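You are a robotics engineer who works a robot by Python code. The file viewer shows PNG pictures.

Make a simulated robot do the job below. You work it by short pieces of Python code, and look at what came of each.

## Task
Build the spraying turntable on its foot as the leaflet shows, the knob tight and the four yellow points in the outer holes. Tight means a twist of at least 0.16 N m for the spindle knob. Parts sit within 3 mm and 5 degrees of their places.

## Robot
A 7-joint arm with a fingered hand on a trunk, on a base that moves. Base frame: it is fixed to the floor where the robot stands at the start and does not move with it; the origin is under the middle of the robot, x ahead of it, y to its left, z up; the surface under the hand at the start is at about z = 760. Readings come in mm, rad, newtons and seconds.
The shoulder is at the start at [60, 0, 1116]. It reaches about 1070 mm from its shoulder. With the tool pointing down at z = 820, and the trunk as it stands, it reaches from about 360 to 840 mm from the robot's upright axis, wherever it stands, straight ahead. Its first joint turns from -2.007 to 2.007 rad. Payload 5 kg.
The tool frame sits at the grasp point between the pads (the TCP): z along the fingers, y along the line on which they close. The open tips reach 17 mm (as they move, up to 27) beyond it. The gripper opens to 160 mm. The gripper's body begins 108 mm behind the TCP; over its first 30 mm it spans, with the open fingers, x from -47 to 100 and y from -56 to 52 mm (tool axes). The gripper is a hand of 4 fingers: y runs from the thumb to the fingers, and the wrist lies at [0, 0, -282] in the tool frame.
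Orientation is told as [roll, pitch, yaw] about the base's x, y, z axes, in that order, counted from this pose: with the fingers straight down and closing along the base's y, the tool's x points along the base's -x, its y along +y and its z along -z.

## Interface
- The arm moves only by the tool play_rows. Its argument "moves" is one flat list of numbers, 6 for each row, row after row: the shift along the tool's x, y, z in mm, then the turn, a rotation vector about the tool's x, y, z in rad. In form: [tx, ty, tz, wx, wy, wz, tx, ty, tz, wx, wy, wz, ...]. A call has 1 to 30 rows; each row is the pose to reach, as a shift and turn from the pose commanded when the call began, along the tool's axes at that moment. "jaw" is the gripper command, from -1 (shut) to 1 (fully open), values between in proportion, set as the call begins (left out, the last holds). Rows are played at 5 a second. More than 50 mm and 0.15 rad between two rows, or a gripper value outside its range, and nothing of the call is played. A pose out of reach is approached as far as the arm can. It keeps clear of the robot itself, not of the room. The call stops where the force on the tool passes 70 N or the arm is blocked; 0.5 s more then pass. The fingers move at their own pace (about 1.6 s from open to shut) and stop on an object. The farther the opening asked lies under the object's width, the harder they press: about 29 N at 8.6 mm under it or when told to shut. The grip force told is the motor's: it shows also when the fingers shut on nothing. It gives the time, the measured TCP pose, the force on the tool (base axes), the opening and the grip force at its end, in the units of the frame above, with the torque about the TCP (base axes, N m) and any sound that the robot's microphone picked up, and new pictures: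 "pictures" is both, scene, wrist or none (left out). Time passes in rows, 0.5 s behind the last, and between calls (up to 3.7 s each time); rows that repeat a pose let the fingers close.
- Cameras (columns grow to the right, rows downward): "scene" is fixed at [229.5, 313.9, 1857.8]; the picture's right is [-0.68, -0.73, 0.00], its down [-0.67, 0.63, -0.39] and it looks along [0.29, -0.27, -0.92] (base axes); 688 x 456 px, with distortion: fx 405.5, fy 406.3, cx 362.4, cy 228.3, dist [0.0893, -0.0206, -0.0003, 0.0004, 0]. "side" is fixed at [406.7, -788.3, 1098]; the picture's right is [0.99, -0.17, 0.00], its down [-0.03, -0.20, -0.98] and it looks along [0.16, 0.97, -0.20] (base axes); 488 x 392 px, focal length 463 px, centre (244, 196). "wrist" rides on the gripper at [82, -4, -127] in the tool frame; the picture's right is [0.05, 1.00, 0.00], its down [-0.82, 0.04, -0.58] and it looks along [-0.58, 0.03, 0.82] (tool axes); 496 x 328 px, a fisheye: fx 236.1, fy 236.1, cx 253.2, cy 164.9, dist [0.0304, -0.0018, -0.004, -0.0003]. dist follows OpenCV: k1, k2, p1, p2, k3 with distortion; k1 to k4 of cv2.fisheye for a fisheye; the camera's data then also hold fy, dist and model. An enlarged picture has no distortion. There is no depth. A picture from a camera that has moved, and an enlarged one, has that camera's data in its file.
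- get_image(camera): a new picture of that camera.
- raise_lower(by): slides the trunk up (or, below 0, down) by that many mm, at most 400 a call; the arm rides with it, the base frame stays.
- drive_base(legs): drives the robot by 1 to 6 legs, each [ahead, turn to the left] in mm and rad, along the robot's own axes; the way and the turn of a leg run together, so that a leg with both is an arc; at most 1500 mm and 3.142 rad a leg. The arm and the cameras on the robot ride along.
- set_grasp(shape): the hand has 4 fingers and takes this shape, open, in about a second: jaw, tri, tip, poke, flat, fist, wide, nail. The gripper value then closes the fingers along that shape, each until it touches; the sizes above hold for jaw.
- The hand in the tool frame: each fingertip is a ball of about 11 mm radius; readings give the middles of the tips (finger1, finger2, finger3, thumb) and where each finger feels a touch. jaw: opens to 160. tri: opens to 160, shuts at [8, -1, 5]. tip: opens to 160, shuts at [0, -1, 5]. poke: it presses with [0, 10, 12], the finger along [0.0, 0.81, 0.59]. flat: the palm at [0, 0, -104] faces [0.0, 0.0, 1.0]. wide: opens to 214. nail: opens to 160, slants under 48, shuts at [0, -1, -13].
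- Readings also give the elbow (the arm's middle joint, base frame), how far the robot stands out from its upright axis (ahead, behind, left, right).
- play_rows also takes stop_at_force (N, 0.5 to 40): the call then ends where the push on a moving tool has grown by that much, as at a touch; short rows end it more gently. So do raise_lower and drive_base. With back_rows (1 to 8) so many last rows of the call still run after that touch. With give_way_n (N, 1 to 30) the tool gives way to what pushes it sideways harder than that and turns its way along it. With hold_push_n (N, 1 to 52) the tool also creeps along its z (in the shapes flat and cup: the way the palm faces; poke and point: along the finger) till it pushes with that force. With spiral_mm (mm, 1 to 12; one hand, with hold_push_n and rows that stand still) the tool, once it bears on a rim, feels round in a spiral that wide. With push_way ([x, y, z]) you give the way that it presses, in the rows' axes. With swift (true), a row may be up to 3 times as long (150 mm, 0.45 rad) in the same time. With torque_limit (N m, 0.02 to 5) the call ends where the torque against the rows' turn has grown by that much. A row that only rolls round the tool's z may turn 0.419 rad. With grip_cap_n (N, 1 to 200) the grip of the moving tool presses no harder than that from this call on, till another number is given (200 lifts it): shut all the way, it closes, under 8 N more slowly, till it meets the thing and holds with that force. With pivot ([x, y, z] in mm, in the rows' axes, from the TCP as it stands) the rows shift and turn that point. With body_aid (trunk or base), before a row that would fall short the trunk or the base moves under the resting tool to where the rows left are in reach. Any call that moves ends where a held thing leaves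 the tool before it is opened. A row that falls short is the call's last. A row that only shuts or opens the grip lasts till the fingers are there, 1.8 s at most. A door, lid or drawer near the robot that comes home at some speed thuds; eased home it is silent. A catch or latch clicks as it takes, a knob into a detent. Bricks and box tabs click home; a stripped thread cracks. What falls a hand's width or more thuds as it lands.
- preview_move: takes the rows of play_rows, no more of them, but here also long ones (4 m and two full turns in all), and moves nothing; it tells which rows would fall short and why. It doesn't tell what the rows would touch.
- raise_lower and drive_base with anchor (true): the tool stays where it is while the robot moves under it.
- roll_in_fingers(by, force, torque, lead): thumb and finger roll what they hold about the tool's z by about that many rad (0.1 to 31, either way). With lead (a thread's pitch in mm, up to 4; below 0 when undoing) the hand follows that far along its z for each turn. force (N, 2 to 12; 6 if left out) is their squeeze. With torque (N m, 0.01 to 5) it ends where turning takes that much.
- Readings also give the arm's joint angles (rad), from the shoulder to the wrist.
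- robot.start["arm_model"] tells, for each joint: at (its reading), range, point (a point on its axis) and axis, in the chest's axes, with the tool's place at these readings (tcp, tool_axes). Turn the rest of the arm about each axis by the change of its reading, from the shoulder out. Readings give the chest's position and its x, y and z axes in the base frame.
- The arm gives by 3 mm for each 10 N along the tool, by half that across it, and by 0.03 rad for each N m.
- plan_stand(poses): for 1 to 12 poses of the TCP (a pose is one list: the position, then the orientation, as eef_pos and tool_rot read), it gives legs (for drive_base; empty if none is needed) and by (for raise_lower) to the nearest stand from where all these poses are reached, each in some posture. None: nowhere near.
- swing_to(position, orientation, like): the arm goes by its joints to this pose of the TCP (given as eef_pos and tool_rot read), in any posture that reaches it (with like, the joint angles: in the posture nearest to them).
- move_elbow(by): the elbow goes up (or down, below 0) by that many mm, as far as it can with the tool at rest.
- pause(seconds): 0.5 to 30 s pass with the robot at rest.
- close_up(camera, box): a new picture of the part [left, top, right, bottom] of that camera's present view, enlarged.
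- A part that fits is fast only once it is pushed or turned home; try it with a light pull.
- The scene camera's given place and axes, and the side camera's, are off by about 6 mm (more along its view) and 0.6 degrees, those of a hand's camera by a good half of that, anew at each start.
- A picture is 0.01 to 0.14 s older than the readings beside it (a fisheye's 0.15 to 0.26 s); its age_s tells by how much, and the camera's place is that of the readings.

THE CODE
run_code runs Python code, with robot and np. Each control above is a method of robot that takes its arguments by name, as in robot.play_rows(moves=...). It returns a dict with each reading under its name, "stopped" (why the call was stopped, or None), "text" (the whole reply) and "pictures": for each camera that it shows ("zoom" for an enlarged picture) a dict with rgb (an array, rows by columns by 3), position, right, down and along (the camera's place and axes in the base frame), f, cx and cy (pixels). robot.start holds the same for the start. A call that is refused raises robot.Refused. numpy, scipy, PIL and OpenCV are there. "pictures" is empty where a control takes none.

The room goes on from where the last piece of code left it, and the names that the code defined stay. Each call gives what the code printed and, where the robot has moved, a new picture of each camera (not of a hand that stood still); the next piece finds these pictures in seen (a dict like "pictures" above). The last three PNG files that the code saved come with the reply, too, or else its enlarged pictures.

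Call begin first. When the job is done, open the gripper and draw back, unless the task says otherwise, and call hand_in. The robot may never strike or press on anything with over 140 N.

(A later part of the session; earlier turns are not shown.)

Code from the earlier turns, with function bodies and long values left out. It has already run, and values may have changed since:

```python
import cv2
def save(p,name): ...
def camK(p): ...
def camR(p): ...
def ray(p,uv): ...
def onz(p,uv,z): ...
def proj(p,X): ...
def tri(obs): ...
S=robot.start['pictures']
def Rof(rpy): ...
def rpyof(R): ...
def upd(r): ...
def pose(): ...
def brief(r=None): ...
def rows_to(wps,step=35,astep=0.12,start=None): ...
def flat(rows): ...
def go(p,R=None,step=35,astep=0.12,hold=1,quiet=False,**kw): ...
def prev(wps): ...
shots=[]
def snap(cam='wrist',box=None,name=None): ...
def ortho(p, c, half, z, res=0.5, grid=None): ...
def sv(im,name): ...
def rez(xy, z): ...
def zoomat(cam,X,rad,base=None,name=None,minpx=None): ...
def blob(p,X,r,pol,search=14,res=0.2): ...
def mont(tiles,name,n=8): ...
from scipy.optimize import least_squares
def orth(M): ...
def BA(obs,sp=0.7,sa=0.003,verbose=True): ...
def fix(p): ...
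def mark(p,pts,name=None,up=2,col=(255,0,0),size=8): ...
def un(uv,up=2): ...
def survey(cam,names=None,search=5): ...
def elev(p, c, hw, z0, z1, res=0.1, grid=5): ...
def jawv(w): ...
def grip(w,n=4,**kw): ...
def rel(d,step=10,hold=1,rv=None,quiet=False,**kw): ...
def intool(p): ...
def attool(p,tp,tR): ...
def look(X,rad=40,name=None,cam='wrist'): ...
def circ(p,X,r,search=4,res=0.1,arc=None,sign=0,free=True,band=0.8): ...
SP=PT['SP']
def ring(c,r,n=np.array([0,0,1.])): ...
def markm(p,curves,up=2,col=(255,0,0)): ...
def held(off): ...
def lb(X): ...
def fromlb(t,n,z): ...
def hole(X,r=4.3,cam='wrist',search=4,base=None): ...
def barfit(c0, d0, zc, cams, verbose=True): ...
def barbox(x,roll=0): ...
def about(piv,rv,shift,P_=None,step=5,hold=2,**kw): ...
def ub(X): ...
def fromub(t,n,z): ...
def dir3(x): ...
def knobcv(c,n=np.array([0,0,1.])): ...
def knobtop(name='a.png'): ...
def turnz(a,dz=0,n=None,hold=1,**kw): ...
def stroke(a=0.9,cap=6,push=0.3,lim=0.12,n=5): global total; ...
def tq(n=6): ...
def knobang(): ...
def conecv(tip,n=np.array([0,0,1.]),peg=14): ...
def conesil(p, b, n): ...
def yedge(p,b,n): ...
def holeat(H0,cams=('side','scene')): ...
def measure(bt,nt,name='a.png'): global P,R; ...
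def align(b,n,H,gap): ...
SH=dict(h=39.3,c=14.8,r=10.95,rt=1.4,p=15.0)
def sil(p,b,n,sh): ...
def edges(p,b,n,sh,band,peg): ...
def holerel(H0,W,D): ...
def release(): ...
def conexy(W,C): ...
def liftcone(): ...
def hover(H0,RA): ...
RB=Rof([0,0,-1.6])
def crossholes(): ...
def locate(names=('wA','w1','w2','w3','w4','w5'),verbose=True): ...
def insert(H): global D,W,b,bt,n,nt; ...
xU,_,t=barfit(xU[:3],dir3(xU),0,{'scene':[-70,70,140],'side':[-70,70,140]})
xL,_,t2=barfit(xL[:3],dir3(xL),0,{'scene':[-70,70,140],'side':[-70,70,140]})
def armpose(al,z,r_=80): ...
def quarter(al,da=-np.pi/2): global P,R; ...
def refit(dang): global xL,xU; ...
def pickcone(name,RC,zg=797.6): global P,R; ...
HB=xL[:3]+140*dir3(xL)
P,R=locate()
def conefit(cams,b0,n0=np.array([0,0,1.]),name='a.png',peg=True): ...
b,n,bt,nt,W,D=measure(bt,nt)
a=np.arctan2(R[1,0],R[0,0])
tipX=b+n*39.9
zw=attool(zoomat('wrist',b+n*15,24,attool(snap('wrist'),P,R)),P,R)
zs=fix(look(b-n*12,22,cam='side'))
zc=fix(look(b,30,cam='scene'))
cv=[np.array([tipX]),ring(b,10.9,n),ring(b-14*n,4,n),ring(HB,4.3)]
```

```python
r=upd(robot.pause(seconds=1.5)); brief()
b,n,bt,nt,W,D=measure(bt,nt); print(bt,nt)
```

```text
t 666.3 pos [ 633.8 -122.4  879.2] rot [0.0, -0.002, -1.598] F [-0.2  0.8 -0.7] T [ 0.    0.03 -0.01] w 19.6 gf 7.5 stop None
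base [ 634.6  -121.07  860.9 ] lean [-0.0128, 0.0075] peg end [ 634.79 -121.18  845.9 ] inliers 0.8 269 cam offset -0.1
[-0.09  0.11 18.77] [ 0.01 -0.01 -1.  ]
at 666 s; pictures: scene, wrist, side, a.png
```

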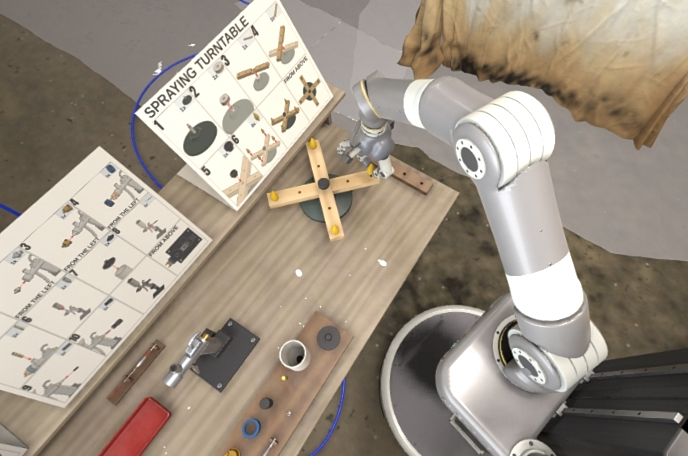

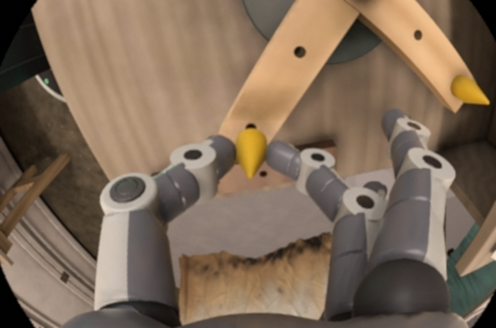

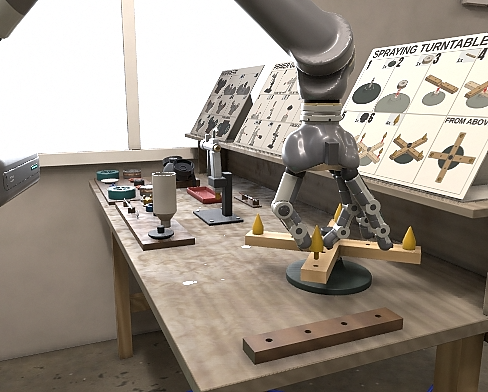

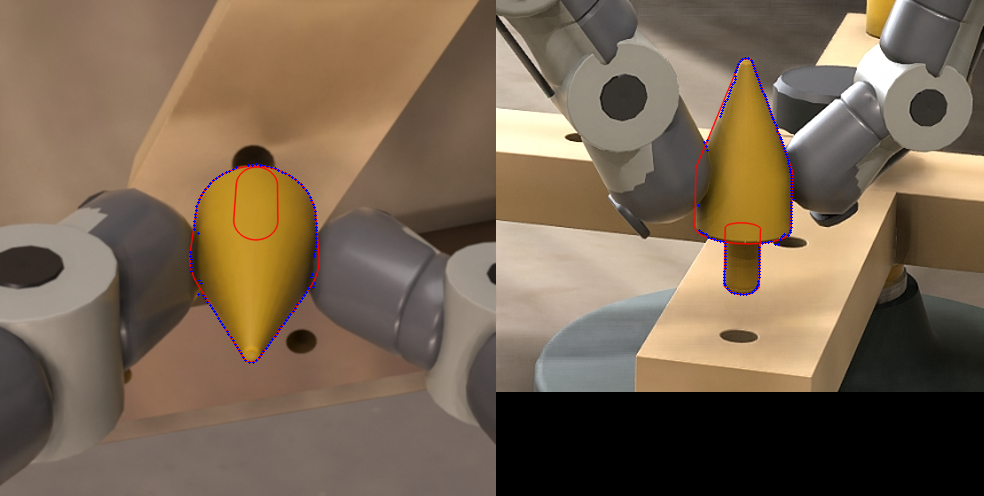

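```python
_measure=measure
def measure(bt,nt,name='a.png'):
    upd(robot.pause(seconds=1.0)); return _measure(bt,nt,name)
ok=insert(HB); print(ok)
```

```text
t 667.4 pos [ 633.7 -123.8  871.9] rot [-0.014, 0.013, -1.598] F [ 0.2 -1.1 -0.1] T [-0.02  0.01  0.  ] w 19.6 gf 7.9 stop None
base [ 634.98 -122.41  854.31] lean [0.0003, -0.0082] peg end [ 634.98 -122.28  839.31] inliers 0.84 270 cam offset -0.03
t 669.2 pos [ 633.  -122.6  871. ] rot [-0.014, 0.013, -1.598] F [ 0.2  0.7 -0.3] T [ 0.   -0.02  0.02] w 19.6 gf 7.9 stop None
base [ 633.85 -121.89  852.43] lean [0.0002, -0.0086] peg end [ 633.85 -121.76  837.43] inliers 0.85 264 cam offset 0.02
t 670.9 pos [ 633.9 -122.8  871.5] rot [-0.012, 0.0, -1.598] F [-0.1  0.  -0.1] T [-0.01  0.    0.03] w 19.6 gf 8.2 stop None
base [ 634.03 -122.25  853.29] lean [0.0004, 0.0063] peg end [ 634.03 -122.34  838.29] inliers 0.82 262 cam offset 0.03
t 674.9 pos [ 633.9 -123.9  864.1] rot [-0.012, 0.0, -1.598] F [0.2 0.4 0.1] T [0.03 0.   0.02] w 19.8 gf 8.1 stop None
[-0.4, -0.23, 0.17]
base [ 634.72 -122.27  846.49] lean [0.0112, 0.0053] peg end [ 634.56 -122.35  831.49] inliers 0.83 252 cam offset 0.39
[-0.    0.68 18.48] [ 0.01  0.   -1.  ]
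t 679.5 pos [ 632.8 -124.4  852.6] rot [-0.012, 0.0, -1.598] F [-0.2 -0.1  0.7] T [-0.02  0.03  0.02] w 19.8 gf 8.0 stop None
[0.25, -0.55, 0.67] [None, [0.7, 11.1, 6.6], None, [0.8, -10.9, 5.0]]
base [ 634.37 -122.53  834.51] lean [0.0084, 0.0104] peg end [ 634.25 -122.68  819.51] inliers 0.83 226 cam offset -0.42
[-0.03 -0.06 18.37] [ 0.01 -0.   -1.  ]
True
at 681 s; pictures: scene, wrist, side, a.png
```

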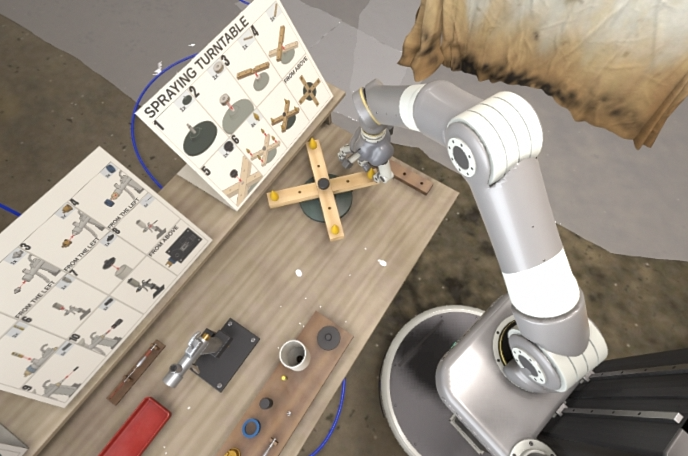

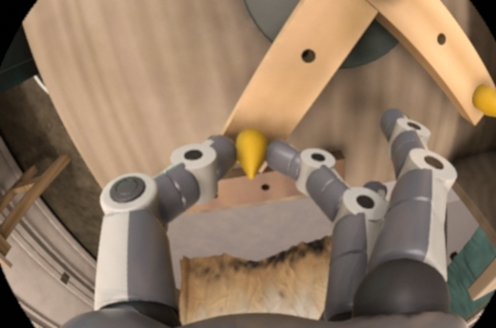

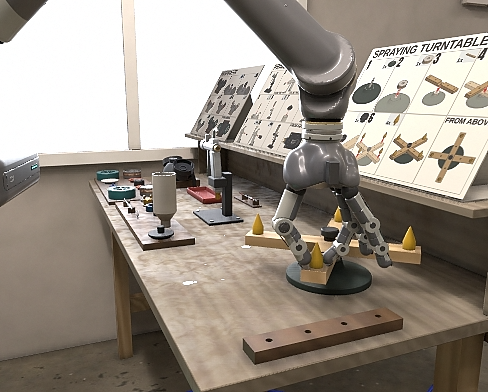

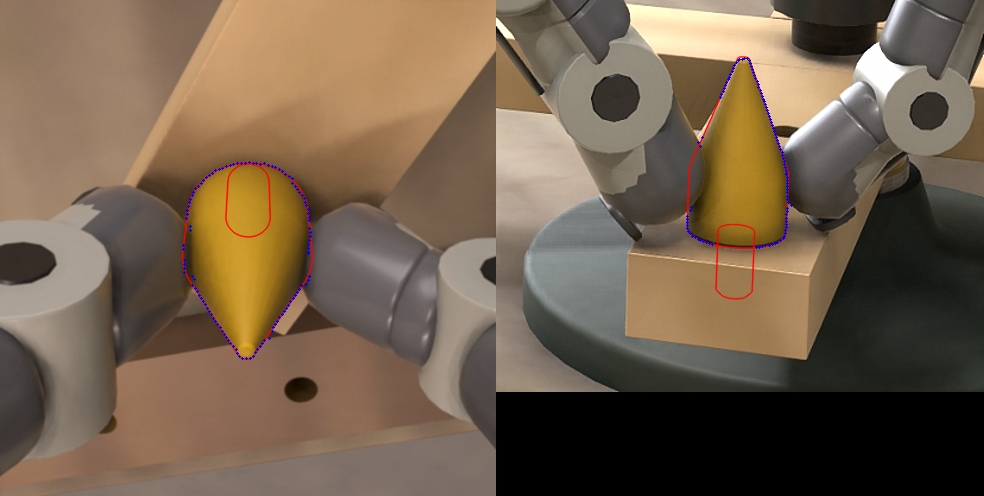

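```python
release()
go([560,-140,950],RB,step=20,quiet=True); go([490,-170,1040],Rof([0,0,0]),quiet=True)
upd(robot.set_grasp(shape='jaw')); grip(160,3); r=upd(robot.pause(seconds=3)); brief()
refit(0); print('square',np.degrees((xL[3]-xU[3])%(2*np.pi)))
tiles=[]
for nm,X in crossholes().items():
    if '140' not in nm: continue
    D=fix(look(X+[0,0,15],40,cam='side')); Cc=fix(look(X+[0,0,15],40,cam='scene'))
    print(nm,'hole',X); b,n=conefit([Cc,D],X,name=None,peg=False)
    tiles.append(elev(D,X,25,810,880,0.2,5))
sv(np.hstack(tiles),'a.png')
snap('side',[235,190,435,305],'b.png'); snap('scene',[245,120,405,255],'c.png')
```

```text
t 682.6 pos [ 633.7 -125.   854.1] rot [-0.012, 0.0, -1.598] F [0.1 0.5 0.2] T [0.06 0.   0.01] w 37.5 gf 0.1 stop None
None
t 684.8 pos [ 633.4 -125.1  901.3] rot [-0.012, 0.0, -1.598] F [ 0.1  0.5 -0.3] T [0.02 0.01 0.01] w 37.5 gf 0.1 stop None
t 694.1 pos [ 493.3 -172.6 1042.5] rot [0.0, 0.004, 0.0] F [-0.1 -0.1 -0.4] T [-0.02  0.01  0.04] w 158.8 gf 0.1 stop None
coarse 0.00400000000000017 501.1084888280201
bar top middle [700.7    0.59 835.16] hole [700.7    0.59 835.16] heading 2.6428 slope -0.0005 res 0.7 4
bar top middle [701.71  -0.01 833.35] hole [701.71  -0.01 833.35] heading -2.0762 slope 0.0268 res 0.3 3
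square 89.62083943619623
U-140 hole [823.65 -66.38 835.23]
base [823.4  -66.05 835.4 ] lean [-0.0042, -0.0001] peg end [823.46 -66.05 820.4 ] inliers 0.99 263 cam offset -0.15
U140 hole [577.76  67.56 835.1 ]
base [577.97  67.77 835.03] lean [-0.001, 0.0065] peg end [577.98  67.67 820.03] inliers 0.87 263 cam offset 0.05
L-140 hole [769.47 122.45 829.6 ]
base [766.4  124.18 835.47] lean [-0.003, 0.0016] peg end [766.45 124.15 820.47] inliers 0.98 257 cam offset 0.11
L140 hole [ 633.95 -122.46  837.1 ]
base [ 635.2  -122.53  835.39] lean [-0.0033, 0.0023] peg end [ 635.25 -122.56  820.39] inliers 0.94 275 cam offset -0.14
at 694 s; pictures: scene, wrist, side, a.png, b.png, c.png
```

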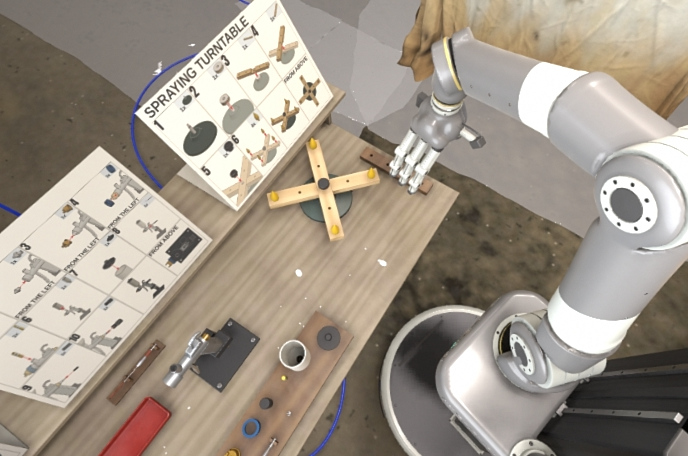

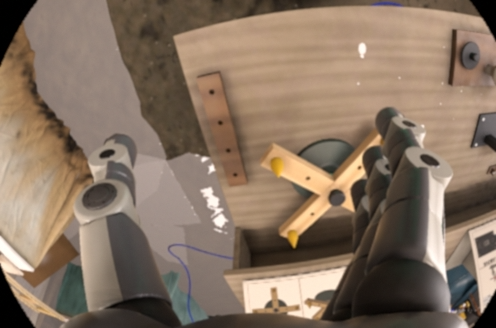

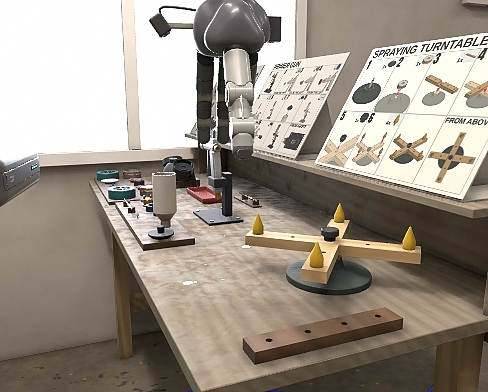

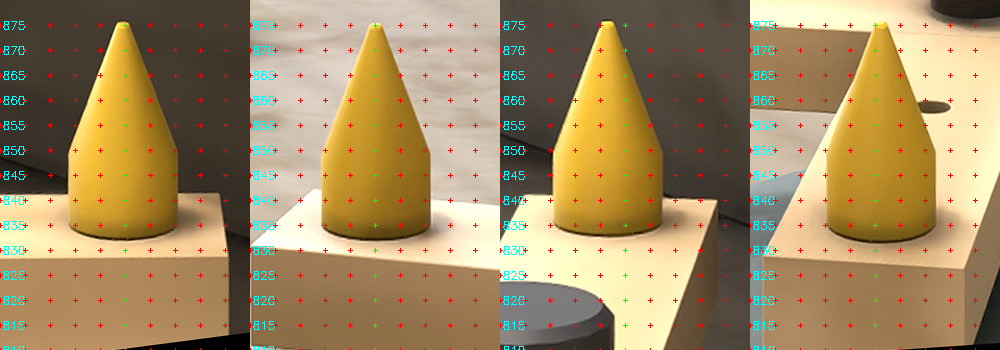

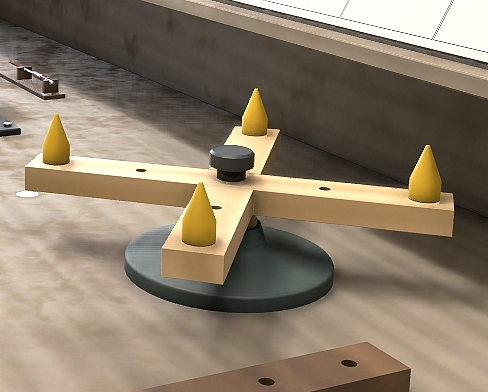

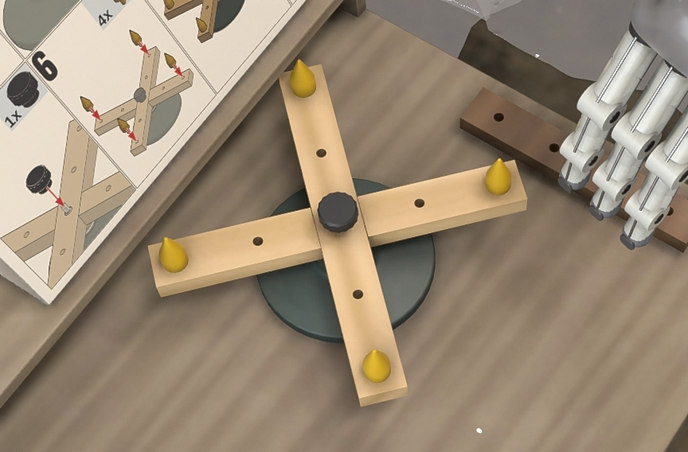

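```python
old=[p for p in shots if p['cam']=='side' and p['box'] is not None and abs(p['tool'][0][0]-601)<0.3 and abs(p['tool'][0][1]+19.9)<0.3][-1]
a=elev(fix(old),SP,30,825,875); b_=knobtop(); sv(np.hstack([a,b_]),'a.png')
now=snap('scene')['rgb'].astype(float); dif=np.abs(cv2.GaussianBlur(now,(0,0),1)-cv2.GaussianBlur(S['scene']['rgb'].astype(float),(0,0),1)).max(2)
now2=snap('side')['rgb'].astype(float); dif2=np.abs(cv2.GaussianBlur(now2,(0,0),1)-cv2.GaussianBlur(S['side']['rgb'].astype(float),(0,0),1)).max(2)
sv(np.hstack([(dif*3).clip(0,255),np.pad((dif2*3).clip(0,255),((0,64),(0,0)))]),'b.png')
```

```text
at 694 s; pictures: a.png, b.png
```

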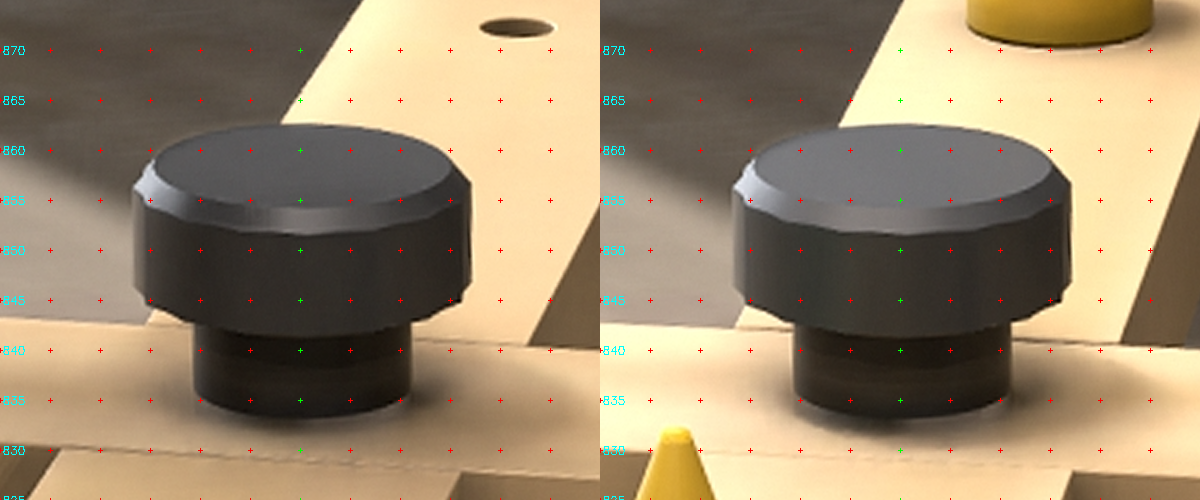

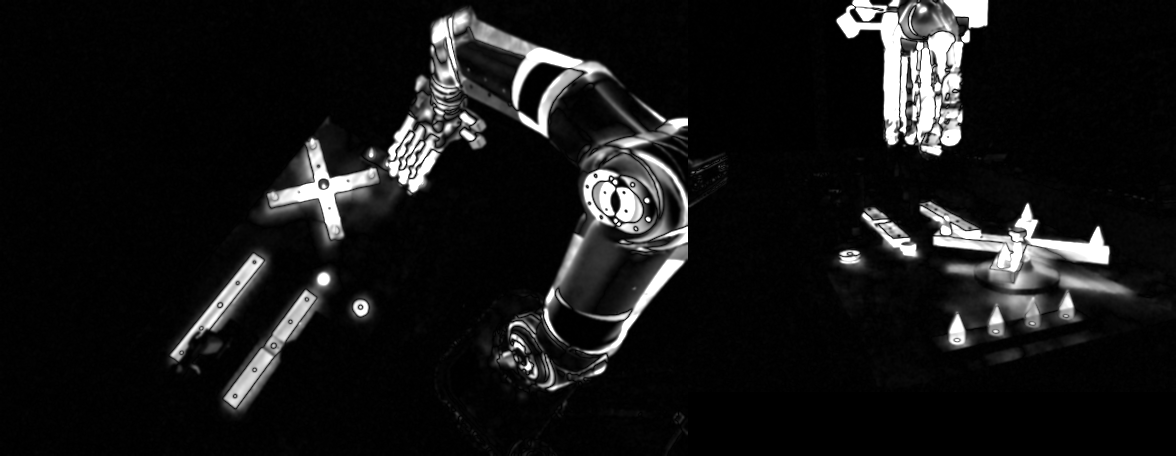

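Request:
hand_in()

```text
Handed in.
```

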